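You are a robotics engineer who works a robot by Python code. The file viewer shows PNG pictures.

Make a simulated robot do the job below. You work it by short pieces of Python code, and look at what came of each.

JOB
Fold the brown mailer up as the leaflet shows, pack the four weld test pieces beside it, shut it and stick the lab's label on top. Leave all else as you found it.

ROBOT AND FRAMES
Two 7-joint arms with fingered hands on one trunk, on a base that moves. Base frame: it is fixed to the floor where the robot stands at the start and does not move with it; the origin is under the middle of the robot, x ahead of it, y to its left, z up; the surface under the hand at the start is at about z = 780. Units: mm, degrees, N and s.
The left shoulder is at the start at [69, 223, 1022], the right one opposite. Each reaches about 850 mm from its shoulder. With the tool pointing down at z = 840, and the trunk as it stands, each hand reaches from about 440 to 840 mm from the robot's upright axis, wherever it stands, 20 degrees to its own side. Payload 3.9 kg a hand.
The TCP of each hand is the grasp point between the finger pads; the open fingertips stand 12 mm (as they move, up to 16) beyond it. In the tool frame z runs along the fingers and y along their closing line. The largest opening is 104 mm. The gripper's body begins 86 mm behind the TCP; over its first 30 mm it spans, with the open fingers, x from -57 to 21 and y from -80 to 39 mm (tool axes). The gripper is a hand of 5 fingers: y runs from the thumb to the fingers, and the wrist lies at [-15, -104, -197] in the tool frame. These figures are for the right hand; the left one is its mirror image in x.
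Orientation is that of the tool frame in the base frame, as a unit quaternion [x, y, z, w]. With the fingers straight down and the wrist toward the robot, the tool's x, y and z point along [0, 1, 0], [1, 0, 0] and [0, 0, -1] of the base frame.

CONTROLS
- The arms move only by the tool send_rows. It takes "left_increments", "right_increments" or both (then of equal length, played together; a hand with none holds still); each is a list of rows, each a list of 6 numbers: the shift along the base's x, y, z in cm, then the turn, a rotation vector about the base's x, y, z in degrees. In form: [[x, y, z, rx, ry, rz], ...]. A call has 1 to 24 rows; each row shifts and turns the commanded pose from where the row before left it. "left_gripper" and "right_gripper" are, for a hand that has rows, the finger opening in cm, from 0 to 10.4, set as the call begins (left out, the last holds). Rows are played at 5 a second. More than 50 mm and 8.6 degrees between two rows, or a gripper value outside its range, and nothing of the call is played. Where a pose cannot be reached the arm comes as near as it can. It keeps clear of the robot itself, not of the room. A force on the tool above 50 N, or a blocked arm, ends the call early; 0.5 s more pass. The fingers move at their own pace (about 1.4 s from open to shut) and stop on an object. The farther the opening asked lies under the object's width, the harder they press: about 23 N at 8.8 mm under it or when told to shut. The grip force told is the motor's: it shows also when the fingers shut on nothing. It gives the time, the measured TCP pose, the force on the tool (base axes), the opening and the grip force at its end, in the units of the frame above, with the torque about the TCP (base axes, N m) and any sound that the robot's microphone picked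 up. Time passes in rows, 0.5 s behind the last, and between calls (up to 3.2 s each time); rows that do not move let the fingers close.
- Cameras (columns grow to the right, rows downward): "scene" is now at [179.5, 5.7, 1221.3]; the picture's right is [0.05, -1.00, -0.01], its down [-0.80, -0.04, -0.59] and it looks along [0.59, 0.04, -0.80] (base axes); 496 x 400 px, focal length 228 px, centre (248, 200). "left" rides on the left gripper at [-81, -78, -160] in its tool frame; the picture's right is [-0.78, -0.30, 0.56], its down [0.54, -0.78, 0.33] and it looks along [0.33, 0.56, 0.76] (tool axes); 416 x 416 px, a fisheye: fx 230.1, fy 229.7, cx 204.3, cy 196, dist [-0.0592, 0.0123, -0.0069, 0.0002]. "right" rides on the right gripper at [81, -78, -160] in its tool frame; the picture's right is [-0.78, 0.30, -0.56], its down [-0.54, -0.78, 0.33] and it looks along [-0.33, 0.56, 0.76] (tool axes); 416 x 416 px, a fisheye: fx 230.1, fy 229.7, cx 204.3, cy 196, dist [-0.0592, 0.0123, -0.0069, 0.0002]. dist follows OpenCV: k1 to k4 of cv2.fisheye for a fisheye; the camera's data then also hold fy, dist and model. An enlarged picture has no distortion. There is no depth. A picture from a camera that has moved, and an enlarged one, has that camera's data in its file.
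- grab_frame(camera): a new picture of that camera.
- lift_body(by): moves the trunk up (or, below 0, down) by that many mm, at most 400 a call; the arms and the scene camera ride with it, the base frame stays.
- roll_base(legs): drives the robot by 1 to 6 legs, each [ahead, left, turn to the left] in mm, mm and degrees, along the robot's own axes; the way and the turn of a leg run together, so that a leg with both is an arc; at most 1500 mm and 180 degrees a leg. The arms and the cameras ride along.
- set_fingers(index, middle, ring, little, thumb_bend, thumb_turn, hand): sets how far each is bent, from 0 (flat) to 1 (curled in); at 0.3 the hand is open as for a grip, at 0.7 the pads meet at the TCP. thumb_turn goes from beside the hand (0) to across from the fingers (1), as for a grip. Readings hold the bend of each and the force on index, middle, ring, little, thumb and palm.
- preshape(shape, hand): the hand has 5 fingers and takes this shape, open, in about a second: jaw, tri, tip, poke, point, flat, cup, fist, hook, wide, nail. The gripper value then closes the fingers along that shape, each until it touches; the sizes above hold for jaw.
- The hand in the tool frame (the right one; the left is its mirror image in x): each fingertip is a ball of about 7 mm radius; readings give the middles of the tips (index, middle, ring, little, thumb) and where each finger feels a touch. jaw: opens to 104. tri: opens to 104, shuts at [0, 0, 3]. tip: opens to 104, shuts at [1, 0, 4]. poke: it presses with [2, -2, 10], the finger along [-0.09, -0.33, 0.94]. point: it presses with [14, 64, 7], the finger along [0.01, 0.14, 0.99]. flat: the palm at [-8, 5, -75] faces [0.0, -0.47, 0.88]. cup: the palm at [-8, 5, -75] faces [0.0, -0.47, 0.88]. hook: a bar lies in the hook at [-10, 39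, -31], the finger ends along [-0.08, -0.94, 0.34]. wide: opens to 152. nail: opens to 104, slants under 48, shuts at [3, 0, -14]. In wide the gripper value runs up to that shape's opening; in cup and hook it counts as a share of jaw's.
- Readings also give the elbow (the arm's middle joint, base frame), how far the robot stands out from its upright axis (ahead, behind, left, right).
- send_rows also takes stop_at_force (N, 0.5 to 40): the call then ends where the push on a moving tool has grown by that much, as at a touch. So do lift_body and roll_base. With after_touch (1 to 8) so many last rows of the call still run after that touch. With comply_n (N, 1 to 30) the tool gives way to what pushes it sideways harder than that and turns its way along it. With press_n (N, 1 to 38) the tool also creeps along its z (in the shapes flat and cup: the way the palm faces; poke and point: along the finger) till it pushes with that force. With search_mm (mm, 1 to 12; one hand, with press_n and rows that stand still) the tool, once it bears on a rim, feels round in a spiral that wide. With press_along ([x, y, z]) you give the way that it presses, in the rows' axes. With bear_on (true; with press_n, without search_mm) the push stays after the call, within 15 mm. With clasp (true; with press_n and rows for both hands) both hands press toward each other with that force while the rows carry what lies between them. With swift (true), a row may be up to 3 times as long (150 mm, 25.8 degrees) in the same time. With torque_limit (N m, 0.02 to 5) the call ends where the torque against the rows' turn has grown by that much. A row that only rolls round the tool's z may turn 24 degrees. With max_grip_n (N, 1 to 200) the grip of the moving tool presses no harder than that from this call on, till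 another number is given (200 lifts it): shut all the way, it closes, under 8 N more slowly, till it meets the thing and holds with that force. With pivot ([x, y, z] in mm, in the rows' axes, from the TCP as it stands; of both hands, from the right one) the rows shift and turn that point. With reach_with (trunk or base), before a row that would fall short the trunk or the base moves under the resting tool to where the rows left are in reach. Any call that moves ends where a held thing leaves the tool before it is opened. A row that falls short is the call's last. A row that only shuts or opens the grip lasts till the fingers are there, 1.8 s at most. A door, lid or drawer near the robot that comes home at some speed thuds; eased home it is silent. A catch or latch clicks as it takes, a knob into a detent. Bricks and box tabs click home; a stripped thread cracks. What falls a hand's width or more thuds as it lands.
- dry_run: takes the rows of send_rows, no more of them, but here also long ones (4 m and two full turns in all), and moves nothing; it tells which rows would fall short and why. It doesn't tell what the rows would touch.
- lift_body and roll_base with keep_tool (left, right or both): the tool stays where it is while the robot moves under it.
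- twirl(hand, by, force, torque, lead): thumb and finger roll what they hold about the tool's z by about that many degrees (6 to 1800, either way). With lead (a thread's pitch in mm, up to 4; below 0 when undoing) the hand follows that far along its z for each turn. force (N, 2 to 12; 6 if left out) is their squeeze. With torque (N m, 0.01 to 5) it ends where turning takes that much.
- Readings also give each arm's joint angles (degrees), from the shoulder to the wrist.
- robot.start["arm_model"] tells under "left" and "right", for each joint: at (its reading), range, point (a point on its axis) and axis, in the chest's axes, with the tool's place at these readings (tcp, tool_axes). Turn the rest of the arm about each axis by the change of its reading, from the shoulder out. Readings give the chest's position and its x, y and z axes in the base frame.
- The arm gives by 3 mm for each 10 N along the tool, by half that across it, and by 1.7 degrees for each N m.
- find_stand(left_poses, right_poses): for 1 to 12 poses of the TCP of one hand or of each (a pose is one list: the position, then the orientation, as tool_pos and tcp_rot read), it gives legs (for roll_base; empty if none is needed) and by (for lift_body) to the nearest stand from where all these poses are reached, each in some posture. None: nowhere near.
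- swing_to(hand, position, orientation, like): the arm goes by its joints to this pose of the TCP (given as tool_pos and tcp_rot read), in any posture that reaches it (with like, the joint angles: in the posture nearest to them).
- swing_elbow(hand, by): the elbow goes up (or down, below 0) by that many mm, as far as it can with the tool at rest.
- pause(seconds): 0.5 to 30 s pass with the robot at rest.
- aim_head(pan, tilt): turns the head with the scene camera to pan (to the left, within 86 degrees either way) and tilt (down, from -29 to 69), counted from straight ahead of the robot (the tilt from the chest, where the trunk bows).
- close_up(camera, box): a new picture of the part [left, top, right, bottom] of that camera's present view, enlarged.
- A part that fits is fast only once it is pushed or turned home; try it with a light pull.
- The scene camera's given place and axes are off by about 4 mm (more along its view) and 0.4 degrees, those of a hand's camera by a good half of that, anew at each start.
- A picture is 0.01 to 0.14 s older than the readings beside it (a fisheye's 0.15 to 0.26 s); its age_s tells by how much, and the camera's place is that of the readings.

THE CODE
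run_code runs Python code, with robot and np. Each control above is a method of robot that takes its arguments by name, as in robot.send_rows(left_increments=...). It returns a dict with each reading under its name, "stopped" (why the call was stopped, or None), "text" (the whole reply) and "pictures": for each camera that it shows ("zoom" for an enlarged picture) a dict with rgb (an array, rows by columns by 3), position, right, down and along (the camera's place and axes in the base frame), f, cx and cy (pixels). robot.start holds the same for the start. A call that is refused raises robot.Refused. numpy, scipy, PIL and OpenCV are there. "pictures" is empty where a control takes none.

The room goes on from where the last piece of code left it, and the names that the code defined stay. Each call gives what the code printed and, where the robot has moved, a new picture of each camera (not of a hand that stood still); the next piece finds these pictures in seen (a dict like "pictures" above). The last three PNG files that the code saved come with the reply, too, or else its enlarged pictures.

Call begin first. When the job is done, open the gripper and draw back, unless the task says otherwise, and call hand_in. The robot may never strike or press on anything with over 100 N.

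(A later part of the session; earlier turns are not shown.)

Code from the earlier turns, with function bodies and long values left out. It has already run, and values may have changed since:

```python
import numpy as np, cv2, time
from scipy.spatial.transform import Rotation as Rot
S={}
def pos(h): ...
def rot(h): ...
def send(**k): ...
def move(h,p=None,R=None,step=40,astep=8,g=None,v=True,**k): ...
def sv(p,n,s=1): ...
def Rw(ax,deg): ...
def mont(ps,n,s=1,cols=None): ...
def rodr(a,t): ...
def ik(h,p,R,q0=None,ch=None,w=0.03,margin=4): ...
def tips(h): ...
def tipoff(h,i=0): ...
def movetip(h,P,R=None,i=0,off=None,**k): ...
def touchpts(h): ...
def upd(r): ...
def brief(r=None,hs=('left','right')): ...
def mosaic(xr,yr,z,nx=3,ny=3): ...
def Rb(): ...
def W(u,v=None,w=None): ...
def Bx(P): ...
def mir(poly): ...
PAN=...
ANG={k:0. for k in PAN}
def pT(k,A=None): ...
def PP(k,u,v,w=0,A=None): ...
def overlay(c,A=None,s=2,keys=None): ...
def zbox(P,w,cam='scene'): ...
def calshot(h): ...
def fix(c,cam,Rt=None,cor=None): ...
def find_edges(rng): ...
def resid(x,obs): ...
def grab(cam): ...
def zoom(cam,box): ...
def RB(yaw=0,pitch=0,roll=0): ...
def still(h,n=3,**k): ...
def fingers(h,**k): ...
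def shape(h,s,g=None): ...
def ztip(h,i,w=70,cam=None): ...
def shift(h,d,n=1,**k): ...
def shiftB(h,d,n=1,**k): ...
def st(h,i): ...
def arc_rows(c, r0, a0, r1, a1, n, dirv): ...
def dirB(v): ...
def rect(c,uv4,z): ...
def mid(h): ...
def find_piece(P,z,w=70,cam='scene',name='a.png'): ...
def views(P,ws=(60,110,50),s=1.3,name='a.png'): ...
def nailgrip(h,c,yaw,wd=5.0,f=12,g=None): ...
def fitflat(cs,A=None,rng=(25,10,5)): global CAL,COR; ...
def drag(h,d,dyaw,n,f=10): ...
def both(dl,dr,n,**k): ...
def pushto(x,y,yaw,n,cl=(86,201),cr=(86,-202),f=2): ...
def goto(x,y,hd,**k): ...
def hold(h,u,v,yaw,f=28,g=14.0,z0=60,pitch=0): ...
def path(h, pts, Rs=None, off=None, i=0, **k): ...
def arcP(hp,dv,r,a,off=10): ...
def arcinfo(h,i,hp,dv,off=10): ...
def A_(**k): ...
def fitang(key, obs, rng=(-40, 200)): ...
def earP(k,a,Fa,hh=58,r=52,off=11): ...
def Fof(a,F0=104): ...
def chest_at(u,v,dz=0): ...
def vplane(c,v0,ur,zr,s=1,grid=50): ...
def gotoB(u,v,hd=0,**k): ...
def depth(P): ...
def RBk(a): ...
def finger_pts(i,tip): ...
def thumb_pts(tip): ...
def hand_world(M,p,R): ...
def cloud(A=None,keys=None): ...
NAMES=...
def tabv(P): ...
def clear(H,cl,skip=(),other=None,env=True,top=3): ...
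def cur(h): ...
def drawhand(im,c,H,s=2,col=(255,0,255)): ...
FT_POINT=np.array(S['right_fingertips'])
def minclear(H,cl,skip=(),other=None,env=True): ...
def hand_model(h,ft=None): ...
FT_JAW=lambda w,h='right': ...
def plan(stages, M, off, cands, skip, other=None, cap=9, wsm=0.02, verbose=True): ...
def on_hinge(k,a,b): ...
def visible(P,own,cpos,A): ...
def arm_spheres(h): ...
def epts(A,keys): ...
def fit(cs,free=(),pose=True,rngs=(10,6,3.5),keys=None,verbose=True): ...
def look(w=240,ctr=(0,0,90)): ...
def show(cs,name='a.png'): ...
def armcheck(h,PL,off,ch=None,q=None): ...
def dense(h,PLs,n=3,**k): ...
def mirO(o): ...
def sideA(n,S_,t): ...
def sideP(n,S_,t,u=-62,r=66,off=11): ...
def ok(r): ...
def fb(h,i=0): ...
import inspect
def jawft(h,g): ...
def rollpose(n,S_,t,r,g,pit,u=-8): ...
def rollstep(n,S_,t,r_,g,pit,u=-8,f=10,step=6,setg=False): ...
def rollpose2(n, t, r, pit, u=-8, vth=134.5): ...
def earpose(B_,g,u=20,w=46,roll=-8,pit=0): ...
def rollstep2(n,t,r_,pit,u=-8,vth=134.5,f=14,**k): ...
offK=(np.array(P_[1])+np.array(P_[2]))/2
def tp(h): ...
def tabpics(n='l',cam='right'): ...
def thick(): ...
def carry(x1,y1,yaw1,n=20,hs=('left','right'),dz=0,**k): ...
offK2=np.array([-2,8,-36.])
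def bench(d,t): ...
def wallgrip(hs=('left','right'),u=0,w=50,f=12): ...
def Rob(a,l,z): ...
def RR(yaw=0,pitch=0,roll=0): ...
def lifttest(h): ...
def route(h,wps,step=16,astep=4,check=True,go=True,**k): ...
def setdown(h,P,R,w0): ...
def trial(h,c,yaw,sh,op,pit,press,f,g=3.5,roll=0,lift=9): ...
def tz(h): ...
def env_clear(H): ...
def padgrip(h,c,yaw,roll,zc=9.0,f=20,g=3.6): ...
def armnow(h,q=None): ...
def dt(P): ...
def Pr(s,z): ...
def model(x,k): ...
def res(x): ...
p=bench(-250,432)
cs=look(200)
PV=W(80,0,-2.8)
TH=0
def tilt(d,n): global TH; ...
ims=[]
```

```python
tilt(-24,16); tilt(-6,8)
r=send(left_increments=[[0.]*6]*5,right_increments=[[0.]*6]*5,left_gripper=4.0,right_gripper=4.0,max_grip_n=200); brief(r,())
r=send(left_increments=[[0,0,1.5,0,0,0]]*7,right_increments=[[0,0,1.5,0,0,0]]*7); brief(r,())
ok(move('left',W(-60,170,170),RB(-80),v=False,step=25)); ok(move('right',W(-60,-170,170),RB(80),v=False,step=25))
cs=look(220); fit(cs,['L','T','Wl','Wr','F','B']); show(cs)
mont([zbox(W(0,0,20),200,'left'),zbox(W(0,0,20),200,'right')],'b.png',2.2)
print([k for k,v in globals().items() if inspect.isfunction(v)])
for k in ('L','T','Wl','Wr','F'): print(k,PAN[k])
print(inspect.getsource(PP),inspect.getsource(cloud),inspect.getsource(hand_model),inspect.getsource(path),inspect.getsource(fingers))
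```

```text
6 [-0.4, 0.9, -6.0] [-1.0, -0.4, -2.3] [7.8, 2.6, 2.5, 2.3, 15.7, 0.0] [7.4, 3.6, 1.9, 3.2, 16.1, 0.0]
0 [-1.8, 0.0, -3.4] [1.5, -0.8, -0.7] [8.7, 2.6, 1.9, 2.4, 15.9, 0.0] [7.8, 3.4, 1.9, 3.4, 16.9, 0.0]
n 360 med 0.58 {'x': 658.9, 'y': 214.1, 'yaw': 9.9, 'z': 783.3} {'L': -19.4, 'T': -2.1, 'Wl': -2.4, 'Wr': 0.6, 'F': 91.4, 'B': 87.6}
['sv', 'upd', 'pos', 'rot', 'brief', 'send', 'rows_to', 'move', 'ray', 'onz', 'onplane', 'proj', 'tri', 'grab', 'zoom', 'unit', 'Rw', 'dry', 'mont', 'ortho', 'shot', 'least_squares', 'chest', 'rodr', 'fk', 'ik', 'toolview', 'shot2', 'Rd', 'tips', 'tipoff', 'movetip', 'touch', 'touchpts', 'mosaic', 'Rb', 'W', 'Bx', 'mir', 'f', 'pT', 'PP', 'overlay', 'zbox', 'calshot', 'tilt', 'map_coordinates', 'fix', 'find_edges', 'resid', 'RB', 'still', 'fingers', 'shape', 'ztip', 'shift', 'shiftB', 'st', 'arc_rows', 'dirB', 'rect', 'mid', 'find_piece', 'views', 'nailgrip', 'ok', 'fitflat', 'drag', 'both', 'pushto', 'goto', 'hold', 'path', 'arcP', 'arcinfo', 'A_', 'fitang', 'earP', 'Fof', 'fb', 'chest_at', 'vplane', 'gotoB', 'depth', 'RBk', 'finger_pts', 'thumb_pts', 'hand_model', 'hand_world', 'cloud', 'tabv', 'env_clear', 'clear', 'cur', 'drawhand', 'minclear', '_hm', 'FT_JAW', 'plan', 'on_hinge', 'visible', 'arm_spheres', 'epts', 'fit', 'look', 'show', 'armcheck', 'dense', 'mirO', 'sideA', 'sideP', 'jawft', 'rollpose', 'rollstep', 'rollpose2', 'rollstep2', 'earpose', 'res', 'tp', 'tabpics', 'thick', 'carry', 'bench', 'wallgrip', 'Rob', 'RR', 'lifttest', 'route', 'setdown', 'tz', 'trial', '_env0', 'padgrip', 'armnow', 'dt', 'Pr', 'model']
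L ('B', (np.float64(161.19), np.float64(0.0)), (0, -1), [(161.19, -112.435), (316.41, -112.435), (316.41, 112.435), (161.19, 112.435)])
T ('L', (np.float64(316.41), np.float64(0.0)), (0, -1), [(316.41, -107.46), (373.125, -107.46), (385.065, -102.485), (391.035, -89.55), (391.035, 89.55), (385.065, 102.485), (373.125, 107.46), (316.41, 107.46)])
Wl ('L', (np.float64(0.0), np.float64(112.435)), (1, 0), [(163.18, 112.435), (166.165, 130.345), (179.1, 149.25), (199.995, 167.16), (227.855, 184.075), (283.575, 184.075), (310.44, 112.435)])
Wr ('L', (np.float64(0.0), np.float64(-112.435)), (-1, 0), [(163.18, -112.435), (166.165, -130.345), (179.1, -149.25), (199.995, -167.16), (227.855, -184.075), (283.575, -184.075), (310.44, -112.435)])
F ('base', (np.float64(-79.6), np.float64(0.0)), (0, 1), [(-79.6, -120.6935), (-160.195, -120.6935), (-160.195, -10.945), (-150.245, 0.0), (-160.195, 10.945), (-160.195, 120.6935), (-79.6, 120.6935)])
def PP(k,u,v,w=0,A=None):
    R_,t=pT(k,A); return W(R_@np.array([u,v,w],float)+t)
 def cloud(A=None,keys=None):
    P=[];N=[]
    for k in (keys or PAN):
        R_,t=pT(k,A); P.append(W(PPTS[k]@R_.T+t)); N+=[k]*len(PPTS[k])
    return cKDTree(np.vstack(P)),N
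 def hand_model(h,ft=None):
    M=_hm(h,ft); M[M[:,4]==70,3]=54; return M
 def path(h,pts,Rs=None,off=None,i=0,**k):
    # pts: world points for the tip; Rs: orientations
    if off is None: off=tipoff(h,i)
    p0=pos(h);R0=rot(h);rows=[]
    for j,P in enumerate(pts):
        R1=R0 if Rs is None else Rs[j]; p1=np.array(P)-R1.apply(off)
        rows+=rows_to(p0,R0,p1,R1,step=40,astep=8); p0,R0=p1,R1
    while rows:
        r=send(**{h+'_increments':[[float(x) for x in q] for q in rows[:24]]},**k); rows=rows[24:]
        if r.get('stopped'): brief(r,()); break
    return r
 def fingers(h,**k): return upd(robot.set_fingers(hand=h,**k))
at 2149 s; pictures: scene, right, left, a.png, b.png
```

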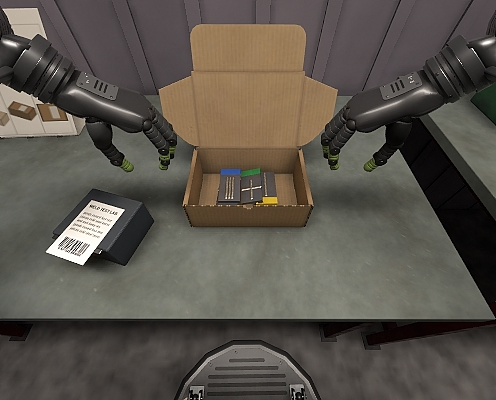

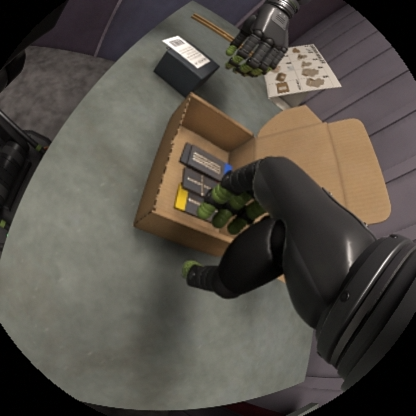

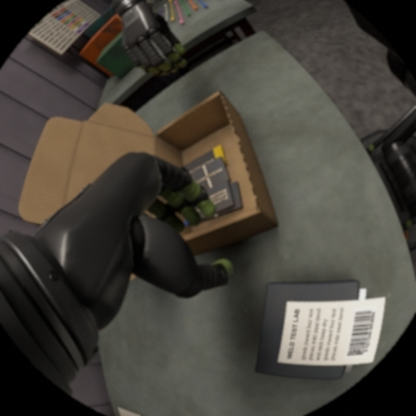

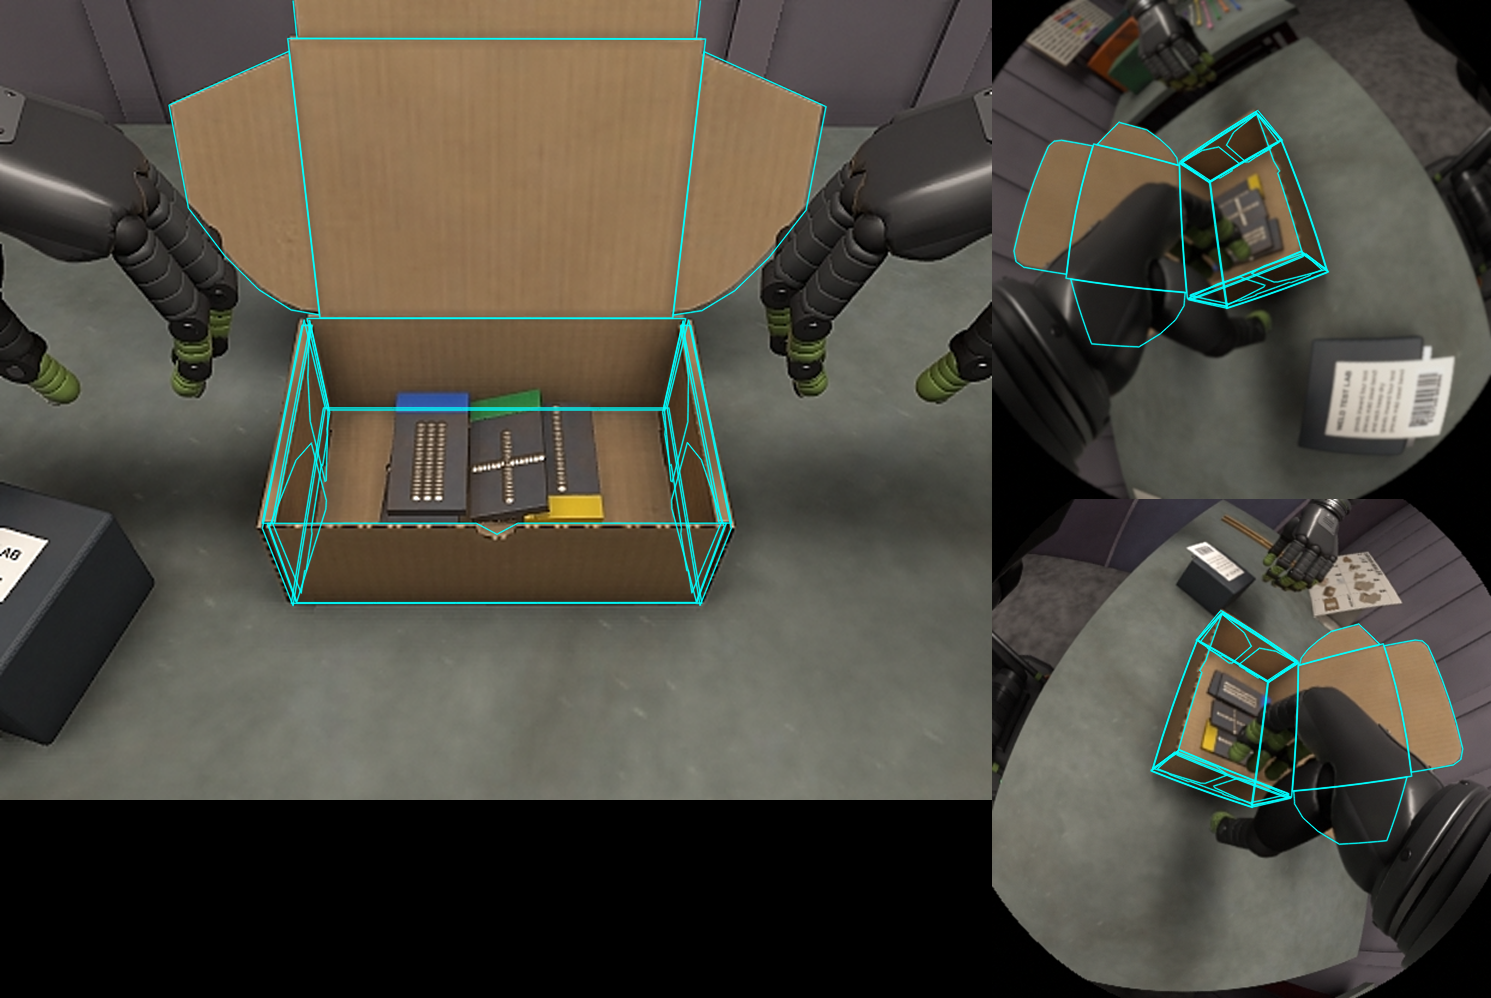

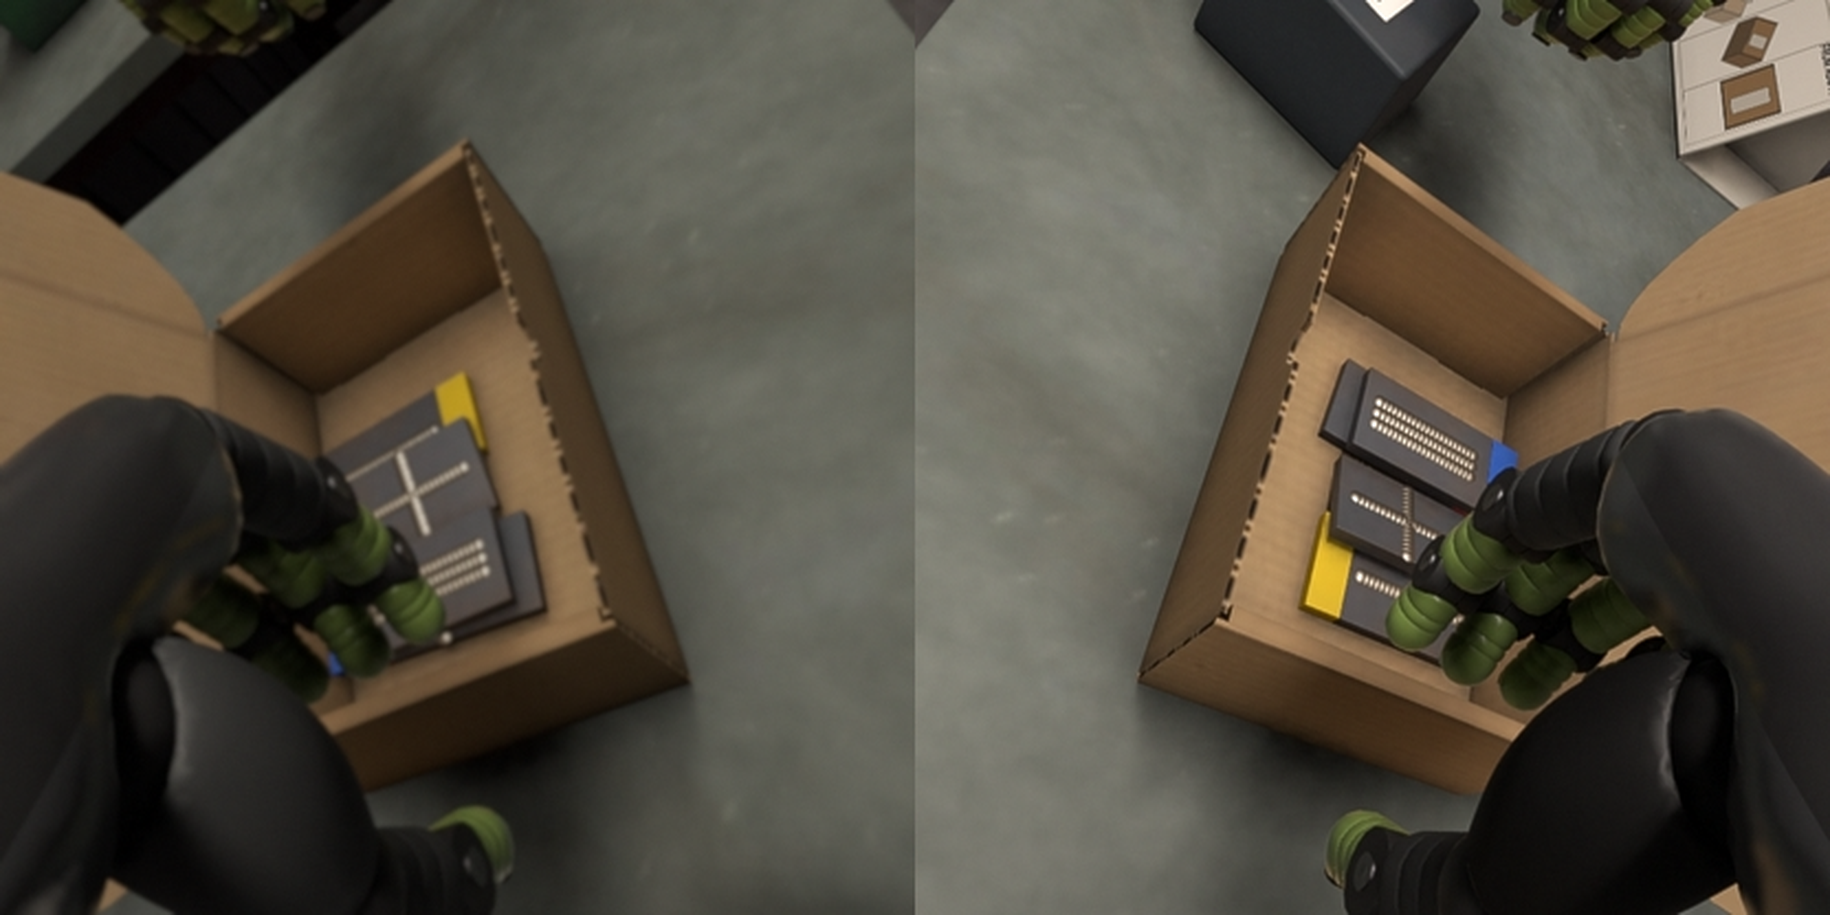

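```python
ok(move('left',W(-190,230,120),RB(-70),v=False,step=25))
upd(robot.aim_head(pan=38,tilt=22)); c=grab('scene'); sv(c,'a.png',2)
print(FT_POINT,offK,offK2); print(NAMES)
```

```text
[[ 14.   63.4  -0.4]
 [-10.6  -7.2 -56.7]
 [-25.  -10.2 -63.1]
 [-37.2 -10.  -66.5]
 [ 17.5  31.2 -26.6]] [  6.5          5.56854132 -36.61948923] [ -2.   8. -36.]
{1: 'i1', 2: 'i2', 3: 'i3', 11: 'm1', 12: 'm2', 13: 'm3', 21: 'r1', 22: 'r2', 23: 'r3', 31: 'l1', 32: 'l2', 33: 'l3', 41: 't1', 42: 't2', 43: 't3', 50: 'palm', 60: 'flange', 70: 'wrist', 80: 'cam', 81: 'bracket'}
at 2152 s; pictures: scene, left, a.png
```

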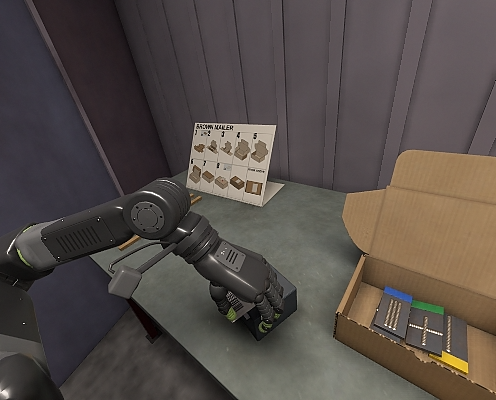

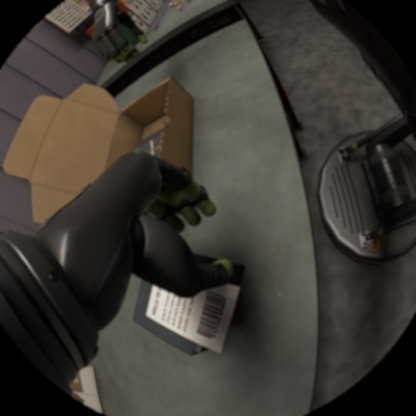

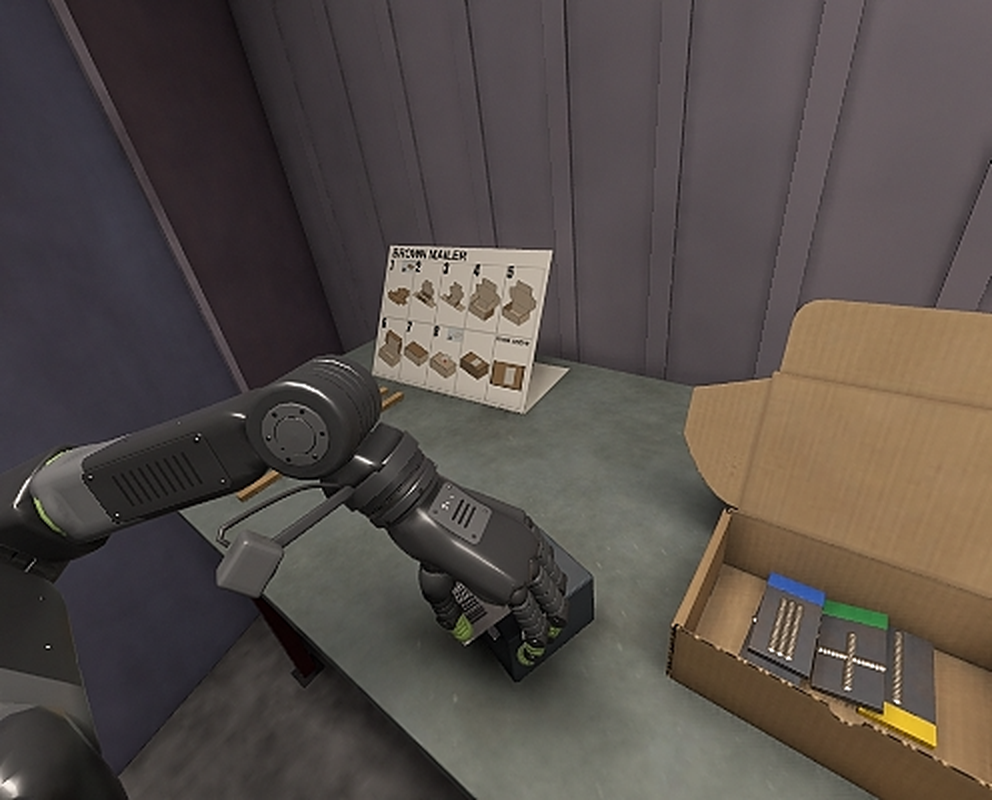

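```python
z1=zoom('scene',[184,150,232,192]); z2=zoom('scene',[214,158,268,204]); mont([z1,z2],'a.png',2)
```

```text
at 2152 s; pictures: a.png
```

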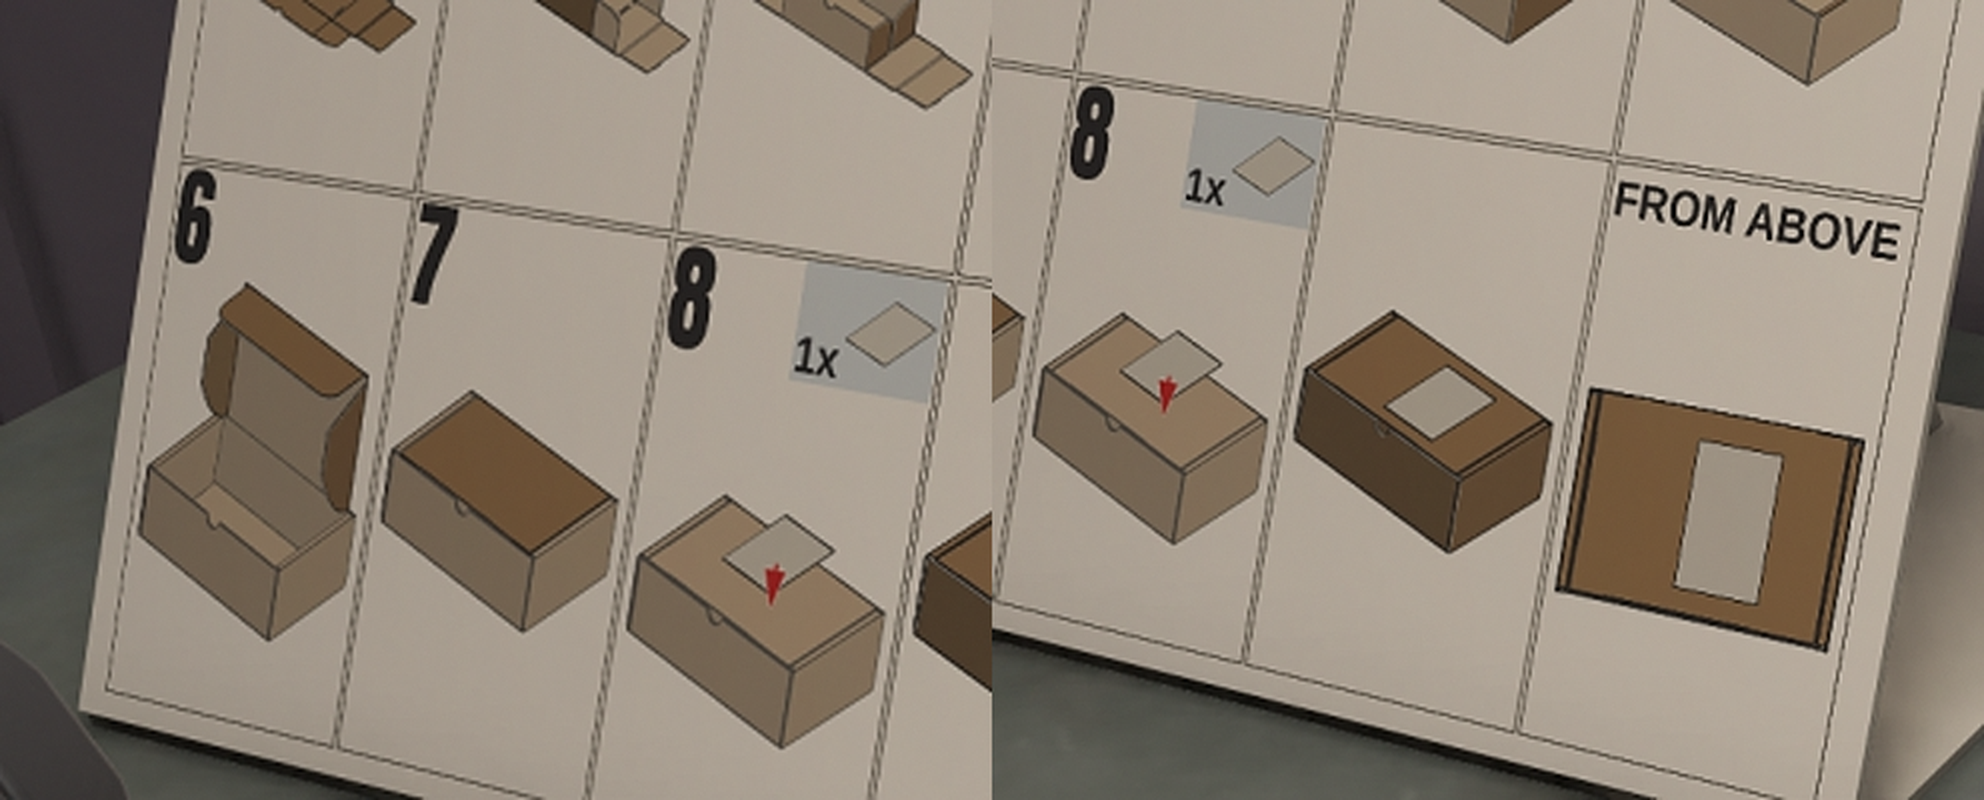

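```python
Hm=cv2.getPerspectiveTransform(np.float32([(1593,389),(1865,440),(1827,651),(1557,589)]),np.float32([(81,125),(81,-125),(-81,-125),(-81,125)]))
print(cv2.perspectiveTransform(np.float32([[(1701,440),(1783,456),(1757,605),(1675,586)]]),Hm).round(1))
ok(move('left',W(-100,270,200),RB(-75),v=False,step=25)); ok(move('right',W(-110,-150,230),RB(45),v=False,step=25))
r=upd(robot.lift_body(by=90)); brief(r,()); upd(robot.aim_head(pan=0,tilt=38)); print(S['chest position'])
shape('left','point'); shape('left','point')
for i in range(3): fingers('left',index=0.0)
print(np.round(S['left_fingertips'],1),S['left_bend'])
cs=look(220); fit(cs,['L','T','Wl','Wr'])
def wingP(k,a,s=100,r=52,off=9.5,**A):
    sg=1 if k=='Wl' else -1
    return PP(k,161.2+s,sg*(112.4+r),-off-1,A_(**{k:a},**A))
Mr=hand_model('right',FT_JAW(5) if callable(FT_JAW) else None); 
for pit in (-22,-16,-10):
  for yaw in (0,):
    R=RB(yaw,pit); P=PP('L',161.2+157,-55,-1); print(pit,Bx(P).round(),clear(hand_world(hand_model('right'),P,R),cloud(),top=4),ik('right',P,R))
```

```text
[[[ 57.4  17.5]
  [ 57.4 -57.3]
  [-58.6 -58.1]
  [-58.1  17.3]]]
[153.7, 127.3, 1126.0]
[[-12.2  96.4 -23.8]
 [  9.8  -6.9 -56.7]
 [ 24.8  -9.4 -62.6]
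 [ 36.7 -10.  -67.5]
 [-17.4  29.5 -27.6]] [0.0, 1.0, 1.0, 1.0, 0.98, 0.87]
n 384 med 0.5 {'x': 659.0, 'y': 213.9, 'yaw': 10.2, 'z': 783.3} {'L': -18.9, 'T': -3.5, 'Wl': -3.5, 'Wr': -0.5}
-22 [140. -55. 227.] [('palm-T', 5.0), ('l1-T', 13.5), ('m3-L', 17.8), ('t1-T', 18.0)] (array([101.3,   0.3, -75. ,  30.3,  72.8, -90.2,  29.1]), 0.1)
-16 [140. -55. 227.] [('palm-T', 2.7), ('l1-T', 7.0), ('r1-T', 12.1), ('i1-T', 12.8)] (array([ 99.6,   7. , -75.2,  45.7,  69.7, -87.8,  37.4]), 0.1)
-10 [140. -55. 227.] [('palm-T', 1.0), ('l1-T', 1.9), ('r1-T', 5.6), ('i1-T', 5.8)] (array([ 98. ,  11.4, -75. ,  56.7,  65.2, -85.4,  43.5]), 0.0)
at 2165 s; pictures: scene, right, left, 2628_zoom.png
```

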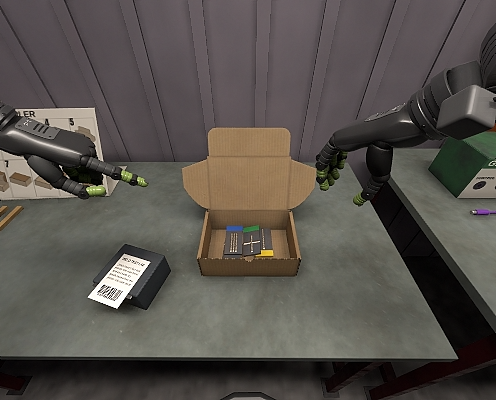

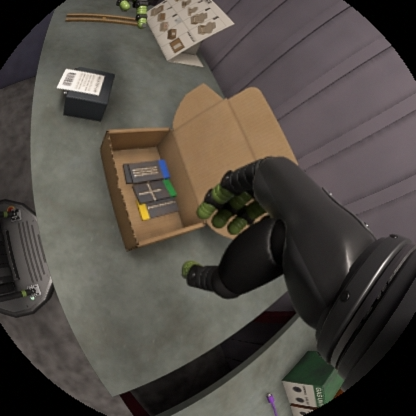

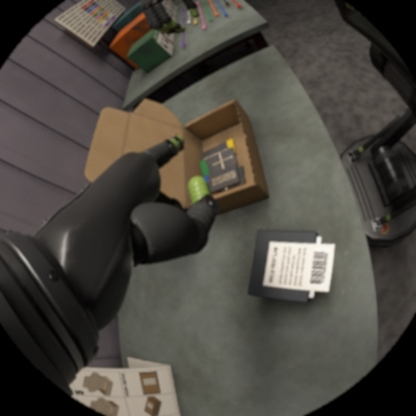

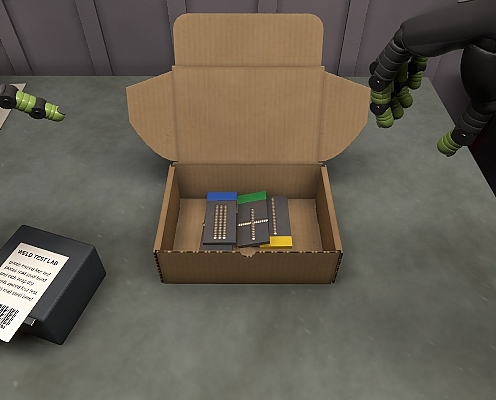

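```python
r=upd(robot.roll_base(legs=[[55,0,0]])); brief(r,()); upd(robot.aim_head(pan=0,tilt=42))
cs=look(240); fit(cs,['L','T','Wl','Wr'])
def holdposes(h,v,s=158):
    R=RB(0,-17); return [(PP('L',161.2+s+100,v,8),R),(PP('L',161.2+s+40,v,-1),R),(PP('L',161.2+s,v,-1),R)]
def chk(h,wps,off=np.zeros(3),cl=None,other=None,skip=(),M=None):
    M=hand_model(h) if M is None else M; P0=pos(h)+rot(h).apply(off); R0=rot(h); q=None
    for i,(P,R) in enumerate(wps):
        c_=cloud() if cl is None else cl[i]; rv=(R*R0.inv()).as_rotvec(); cs_=[]
        for t in ((.25,.5,.75,1) if cl is None else (1,)):
            Pt=P0+(np.array(P)-P0)*t; Rt=Rot.from_rotvec(rv*t)*R0; cs_+=clear(hand_world(M,Pt-Rt.apply(off),Rt),c_,skip,other=other,top=3)
        q,e=ik(h,np.array(P)-R.apply(off),R,q); d={}
        for k,v in cs_: d[k]=min(d.get(k,999),v)
        print(Bx(P).round(),sorted(d.items(),key=lambda x:x[1])[:3],q.round(),e); P0,R0=np.array(P,float),R
HP=[(W(40,-70,345),RB(10,-5))]+holdposes('right',-50); chk('right',HP,other=cur('left'))
Hr=hand_world(hand_model('right'),*HP[-1])
offi=tipoff('left',0)
for yaw,pit in ((-90,0),(-75,0),(-75,-10)):
    R=RB(yaw,pit); ths=[-20,0,30,60,90,120,142]; print(yaw,pit)
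    chk('left',[(wingP('Wl',a),R) for a in ths],offi,[cloud(A_(Wl=max(a,-3))) for a in ths],Hr)
```

```text
n 413 med 0.37 {'x': 658.7, 'y': 214.7, 'yaw': 10.1, 'z': 783.3} {'L': -19.4, 'T': -1.9, 'Wl': -3.4, 'Wr': -1.3}
[ 40. -70. 345.] [('cam-o_i1', 231.6), ('i2-o_i3', 243.3), ('i1-o_i3', 259.7)] [ 106.   28.  -66.   98.   76. -102.   56.] 0.0
[171. -50. 323.] [('m3-T', 18.0), ('i3-T', 18.3), ('r3-T', 21.3)] [109.   5. -72.  43.  73. -98.  36.] 0.0
[157. -50. 264.] [('m3-T', 11.3), ('r3-T', 11.3), ('i3-T', 12.4)] [102.  11. -73.  58.  71. -96.  44.] 0.0
[142. -50. 227.] [('palm-T', 4.3), ('l1-T', 8.6), ('r1-T', 14.9)] [ 98.  15. -74.  67.  70. -94.  50.] 0.0
-90 0
[145. 158. 163.] [('i1-Wl', 5.6), ('i2-Wl', 6.1), ('i3-Wl', 11.5)] [ 82.  28. -50.  40.  94. -96. -80.] 0.1
[129. 164. 170.] [('i2-Wl', -6.8), ('i3-Wl', -2.7), ('i1-Wl', 0.1)] [ 80.  32. -49.  48.  95. -97. -76.] 0.0
[104. 162. 180.] [('i2-Wl', 0.2), ('i3-Wl', 0.7), ('i1-Wl', 7.0)] [ 77.  37. -48.  60.  97. -97. -70.] 0.0
[ 83. 147. 188.] [('i3-Wl', 0.9), ('i2-Wl', 3.9), ('i1-Wl', 16.8)] [ 74.  39. -47.  69.  98. -96. -64.] 0.0
[ 72. 122. 193.] [('i3-Wl', 0.9), ('i2-Wl', 6.5), ('i1-Wl', 23.7)] [ 74.  39. -47.  74.  98. -94. -59.] 0.0
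[ 74.  95. 192.] [('i3-Wl', 0.9), ('i2-Wl', 7.5), ('i1-Wl', 24.8)] [ 74.  36. -48.  75.  97. -93. -56.] 0.0
[ 84.  77. 188.] [('i3-Wl', 0.9), ('i2-Wl', 7.1), ('i1-Wl', 21.5)] [ 75.  34. -49.  72.  96. -92. -56.] 0.0
-75 0
[145. 158. 163.] [('i1-Wl', -0.6), ('i2-Wl', 0.4), ('i3-Wl', 10.0)] [ 73.  39. -47.  65.  93. -87. -56.] 0.0
[129. 164. 170.] [('i2-Wl', -7.0), ('i3-Wl', -4.0), ('i1-Wl', 0.1)] [ 72.  42. -46.  70.  94. -88. -54.] 0.0
[104. 162. 180.] [('i2-Wl', -1.0), ('i3-Wl', -0.5), ('i1-Wl', 3.6)] [ 70.  46. -45.  78.  95. -87. -49.] 0.0
[ 83. 147. 188.] [('i3-Wl', 0.9), ('i2-Wl', 3.2), ('i1-Wl', 14.0)] [ 68.  47. -45.  85.  96. -87. -44.] 0.0
[ 72. 122. 193.] [('i3-Wl', 0.9), ('i2-Wl', 6.8), ('i1-Wl', 23.6)] [ 68.  47. -45.  90.  95. -86. -39.] 0.0
[ 74.  95. 192.] [('i3-Wl', 0.9), ('i2-Wl', 8.5), ('i3-o_t3', 140.6)] [ 69.  44. -46.  91.  93. -84. -36.] 0.0
[ 84.  77. 188.] [('i3-Wl', 0.9), ('i2-Wl', 8.5), ('i3-o_t3', 123.4)] [ 70.  41. -48.  89.  92. -84. -36.] 0.0
-75 -10
[145. 158. 163.] [('i1-Wl', 0.8), ('i2-Wl', 1.5), ('i3-Wl', 10.3)] [ 79.  36. -52.  64.  87. -93. -52.] 0.0
[129. 164. 170.] [('i2-Wl', -7.1), ('i3-Wl', -4.3), ('i1-Wl', 1.3)] [ 78.  39. -52.  69.  88. -93. -50.] 0.0
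[104. 162. 180.] [('i2-Wl', -2.8), ('i3-Wl', -1.3), ('i1-Wl', 2.4)] [ 77.  43. -50.  77.  90. -94. -45.] 0.0
[ 83. 147. 188.] [('i3-Wl', 0.9), ('i2-Wl', 1.4), ('i1-Wl', 10.6)] [ 76.  44. -50.  84.  91. -94. -40.] 0.0
[ 72. 122. 193.] [('i3-Wl', 0.9), ('i2-Wl', 4.3), ('i1-Wl', 18.7)] [ 76.  43. -50.  88.  91. -94. -35.] 0.0
[ 74.  95. 192.] [('i3-Wl', 0.9), ('i2-Wl', 6.3), ('i1-Wl', 22.9)] [ 76.  40. -51.  89.  89. -93. -32.] 0.0
[ 84.  77. 188.] [('i3-Wl', 0.9), ('i2-Wl', 6.6), ('i1-Wl', 22.4)] [ 77.  37. -52.  86.  88. -92. -31.] 0.0
at 2168 s; pictures: scene, right, left, 2635_zoom.png
```

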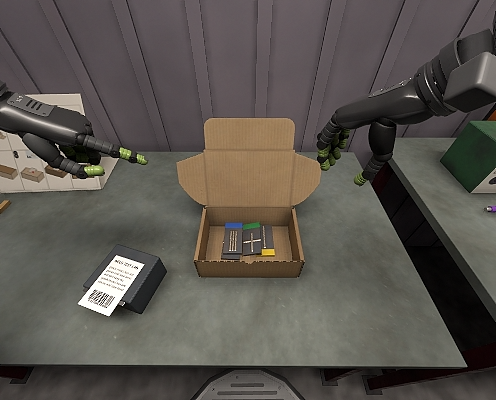

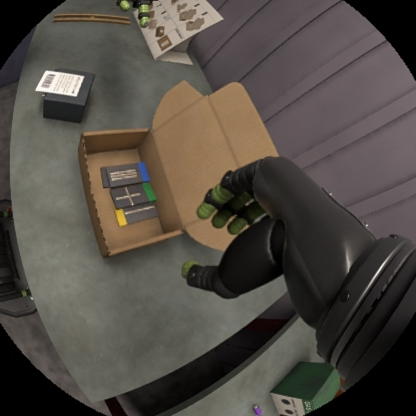

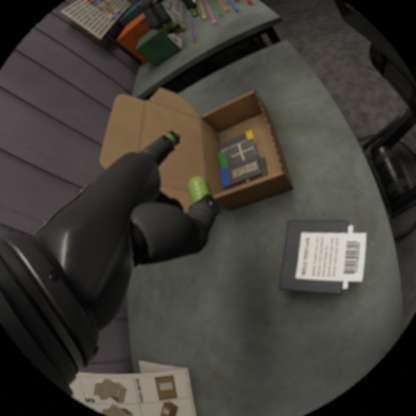

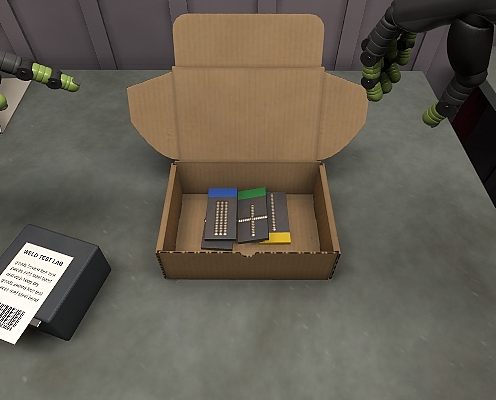

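```python
def gohold(h,v):
    s_=1 if h=='left' else -1
    HP=[(W(40,70*s_,345),RB(-10*s_,-5))]+holdposes(h,v)
    ok(move(h,*HP[0],g=4.5,v=False,step=25,astep=5)); ok(move(h,*HP[1],v=False,step=20,astep=4))
    ok(move(h,*HP[2],v=False,step=15,stop_at_force=3)); ok(move(h,*HP[3],v=False,step=10,stop_at_force=3))
    r=still(h,7,**{h+'_gripper':0.},max_grip_n=12); brief(r,()); print(S[h+'_force'],S[h+'_finger forces'],S[h+'_finger_gap'],tp(h))
gohold('right',-50)
R=RB(-85,0); 
chk('left',[(W(60,260,200),R),(W(150,225,165),R),(wingP('Wl',-22),R)],offi,other=cur('right'))
ok(movetip('left',W(60,260,200),R,off=offi,v=False,step=25)); ok(movetip('left',W(150,225,165),R,off=offi,v=False,step=20)); ok(movetip('left',wingP('Wl',-22),R,off=offi,v=False,step=12,stop_at_force=3))
cs=look(220,(60,0,150)); fit(cs,['L','T','Wl','Wr']); show(cs)
```

```text
[-0.3, 0.4, 0.2] [5.8, 1.6, 3.2, 1.6, 12.4, 0.0] 0.2 [[137.9, -45.2, 225.7], [137.0, -61.6, 225.2], [138.2, -78.8, 228.0], [142.1, -94.0, 240.2], [134.6, -50.5, 226.3]]
[ 60. 260. 200.] [('t3-disp', 139.0), ('t3-table', 195.3), ('i2-o_cam', 200.3)] [  71.   51.  -41.   68.  101. -101.  -69.] 0.0
[150. 225. 165.] [('t3-disp', 144.5), ('t2-disp', 152.7), ('t3-table', 160.3)] [ 82.  32. -48.  35.  92. -98. -84.] 0.0
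[146. 157. 163.] [('i1-Wl', 4.3), ('i2-Wl', 5.3), ('i3-Wl', 11.8)] [ 78.  31. -48.  49.  93. -94. -72.] 0.0
n 502 med 0.63 {'x': 660.0, 'y': 214.2, 'yaw': 10.1, 'z': 783.3} {'L': -17.7, 'T': -0.4, 'Wl': -1.8, 'Wr': 0.5}
at 2188 s; pictures: scene, right, left, a.png
```

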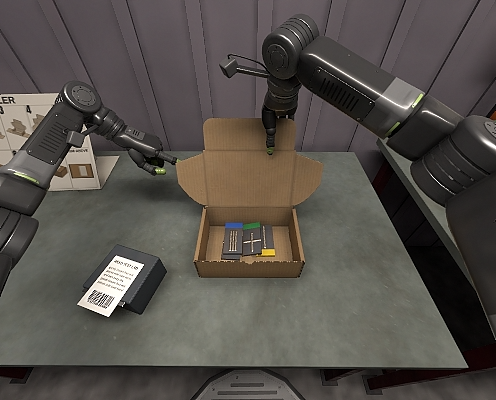

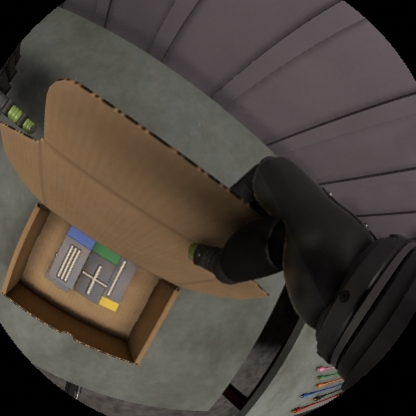

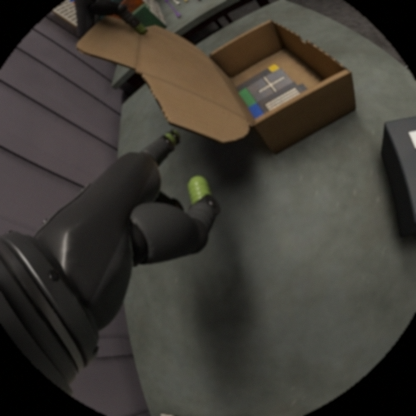

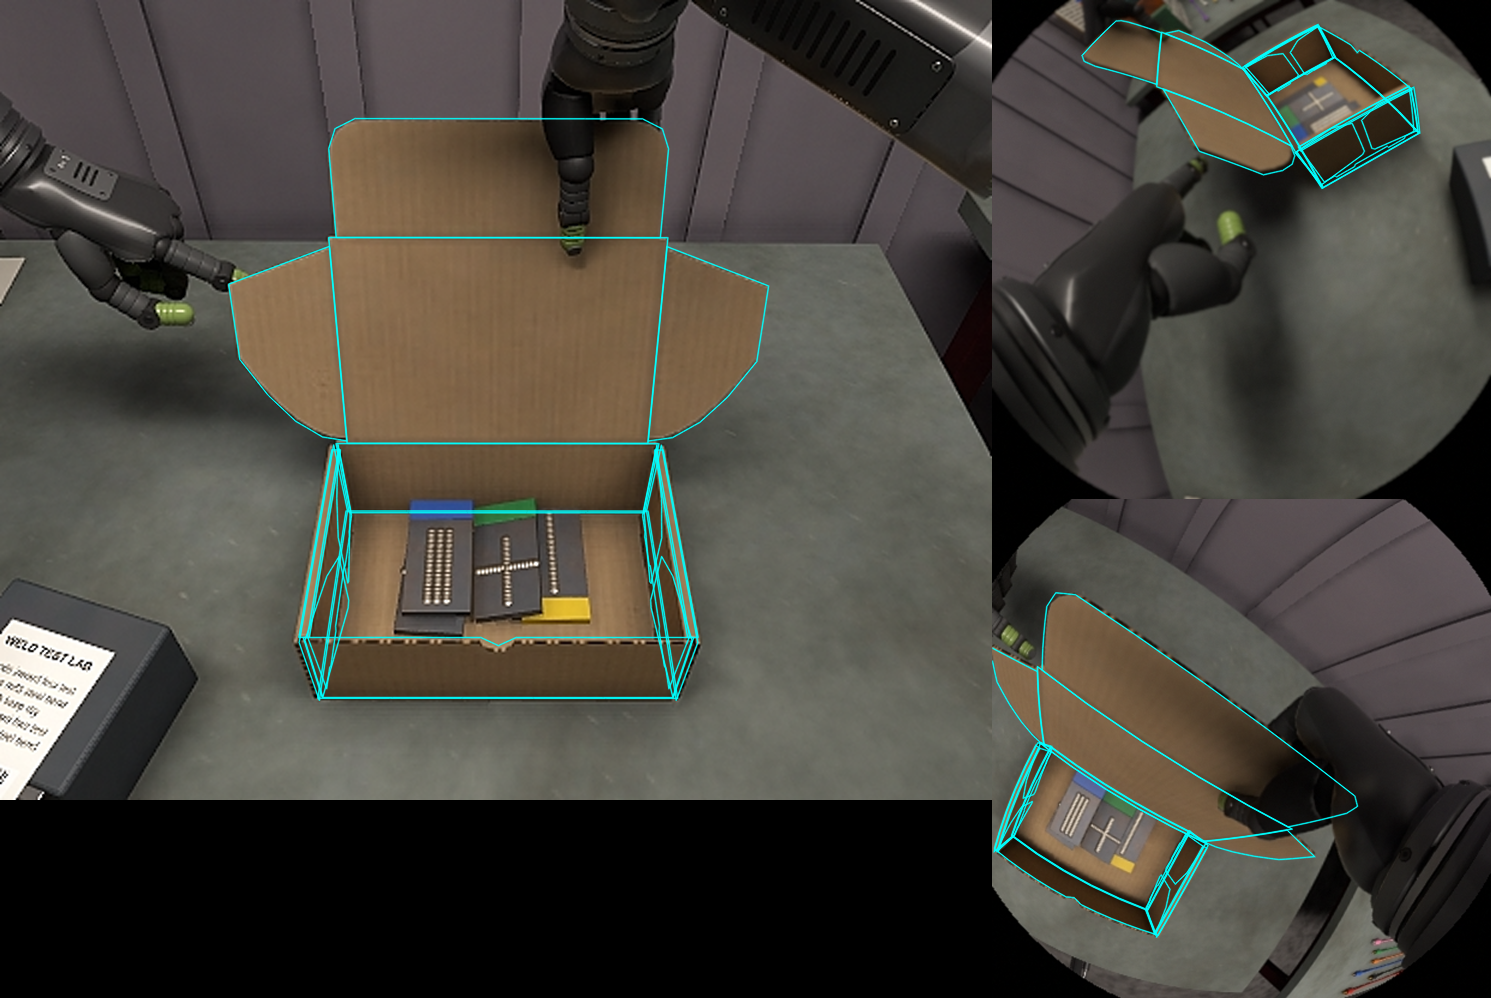

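```python
def sweep(h,k,a0,a1,R,off,**kw):
    n=max(2,int(abs(a1-a0)/6)); pts=[wingP(k,a,**kw) for a in np.linspace(a0,a1,n+1)[1:]]
    r=path(h,pts,[R]*n,off=off,stop_at_force=9); o='right' if h=='left' else 'left'
    print(a1,Bx(tips(h)[0]).round(),Rb().inv().apply(S[h+'_force']).round(1),S[h+'_finger forces'],Rb().inv().apply(S[o+'_force']).round(1)); brief(r,()); return r
for a0,a1 in ((-22,20),(20,55),(55,90)):
    r=sweep('left','Wl',a0,a1,R,offi)
    if r.get('stopped'): break
ANG['Wl']=86; cs=look(220,(60,0,150)); fit(cs,['L','T','Wl','Wr']); show(cs)
```

```text
20 [109. 164. 183.] [ 2.1  1.9 -1.6] [2.3, 0.1, 0.0, 0.1, 0.0, 0.0] [-0.1 -0.7  0.8]
55 [ 84. 159. 180.] [ 1.3  1.8 -1.5] [2.3, 0.0, 0.1, 0.0, 0.0, 0.0] [-0.5 -0.9 -0.7]
90 [ 64. 123. 193.] [-0.8  1.7 -0.2] [1.8, 0.0, 0.0, 0.1, 0.1, 0.1] [ 0.8 -0.1  0.7]
n 491 med 0.63 {'x': 660.2, 'y': 214.2, 'yaw': 10.1, 'z': 783.3} {'L': -16.7, 'T': -3.7, 'Wl': 88.1, 'Wr': -0.3}
at 2194 s; pictures: scene, left, a.png
```

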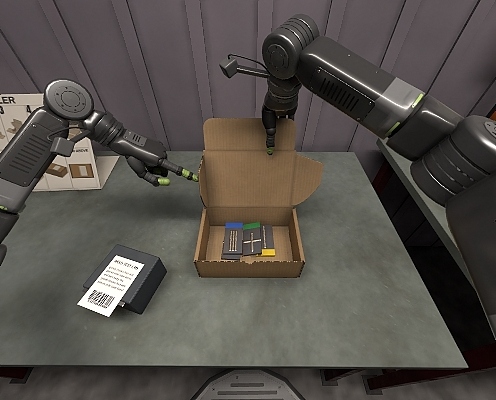

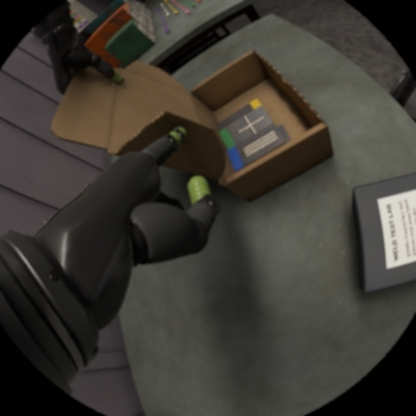

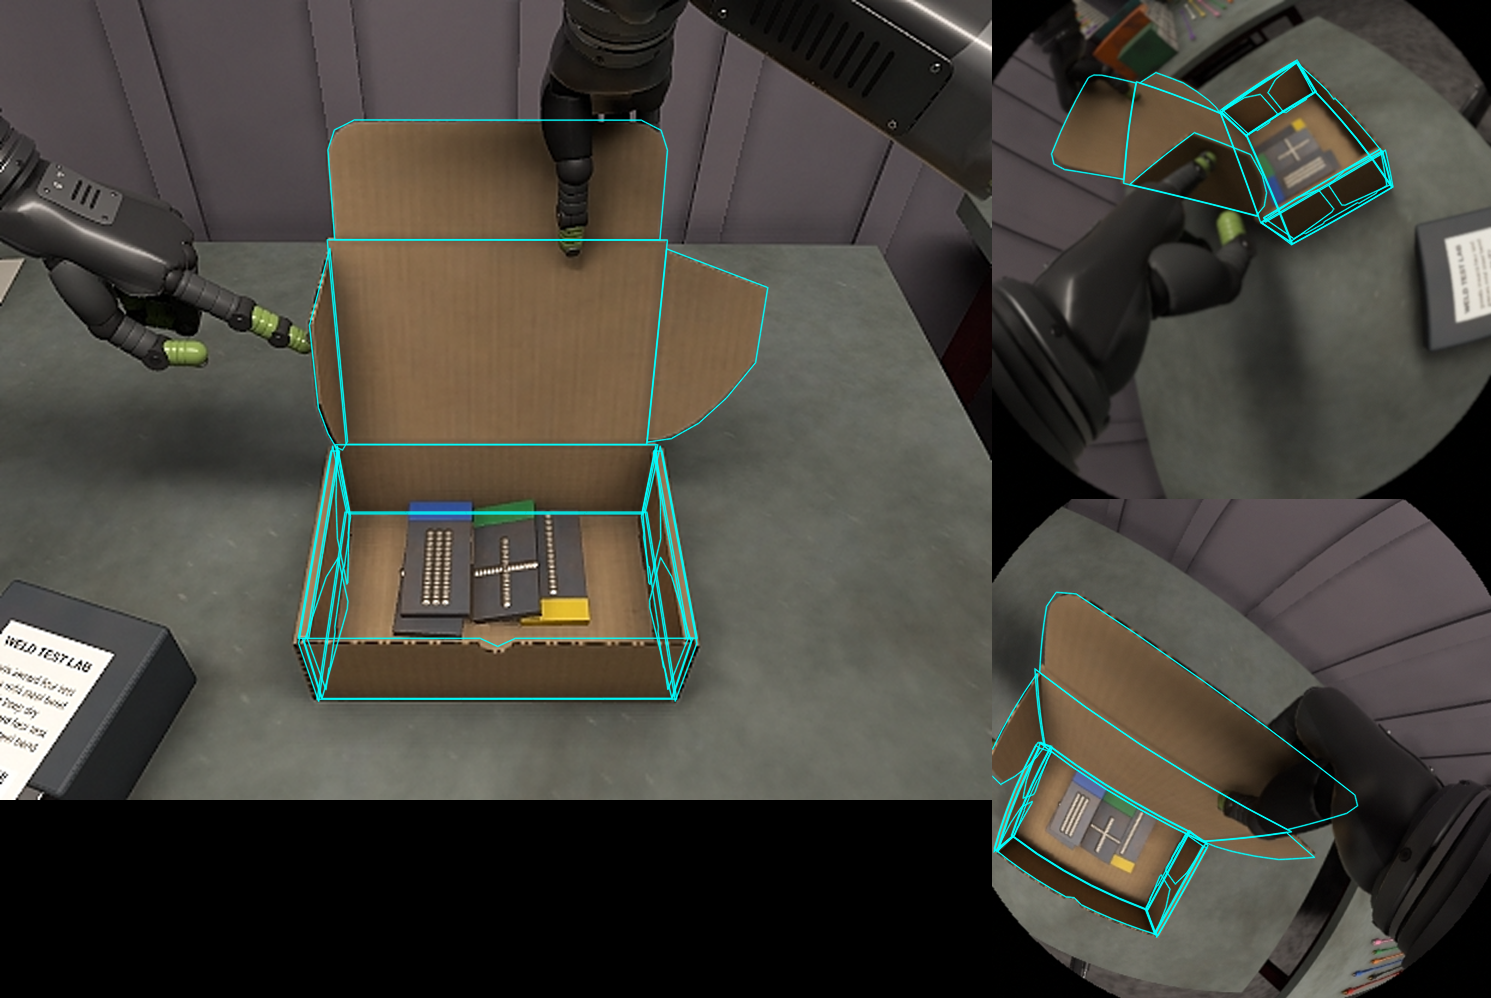

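```python
r=sweep('left','Wl',90,137,R,offi); upd(robot.pause(seconds=1.5))
ANG['Wl']=135; cs=look(220,(60,0,150)); fit(cs,['L','Wl'])
r=sweep('left','Wl',137,70,R,offi); upd(robot.pause(seconds=2))
ANG['Wl']=96; cs=look(220,(60,0,150)); fit(cs,['L','T','Wl','Wr']); show(cs)
```

```text
137 [ 70.  82. 190.] [-1.8  0.9  0.1] [2.1, 0.1, 0.0, 0.0, 0.0, 0.1] [ 0.2 -1.7 -0.2]
n 469 med 0.74 {'x': 660.2, 'y': 215.1, 'yaw': 10.0, 'z': 783.3} {'L': -17.0, 'Wl': 138.1}
70 [ 74. 143. 187.] [-0.  -0.1  0.7] [0.0, 0.1, 0.0, 0.1, 0.1, 0.1] [ 0.2 -0.   0.2]
n 498 med 0.66 {'x': 660.4, 'y': 214.2, 'yaw': 10.1, 'z': 783.3} {'L': -16.8, 'T': -3.5, 'Wl': 95.8, 'Wr': -0.3}
at 2204 s; pictures: scene, left, a.png
```

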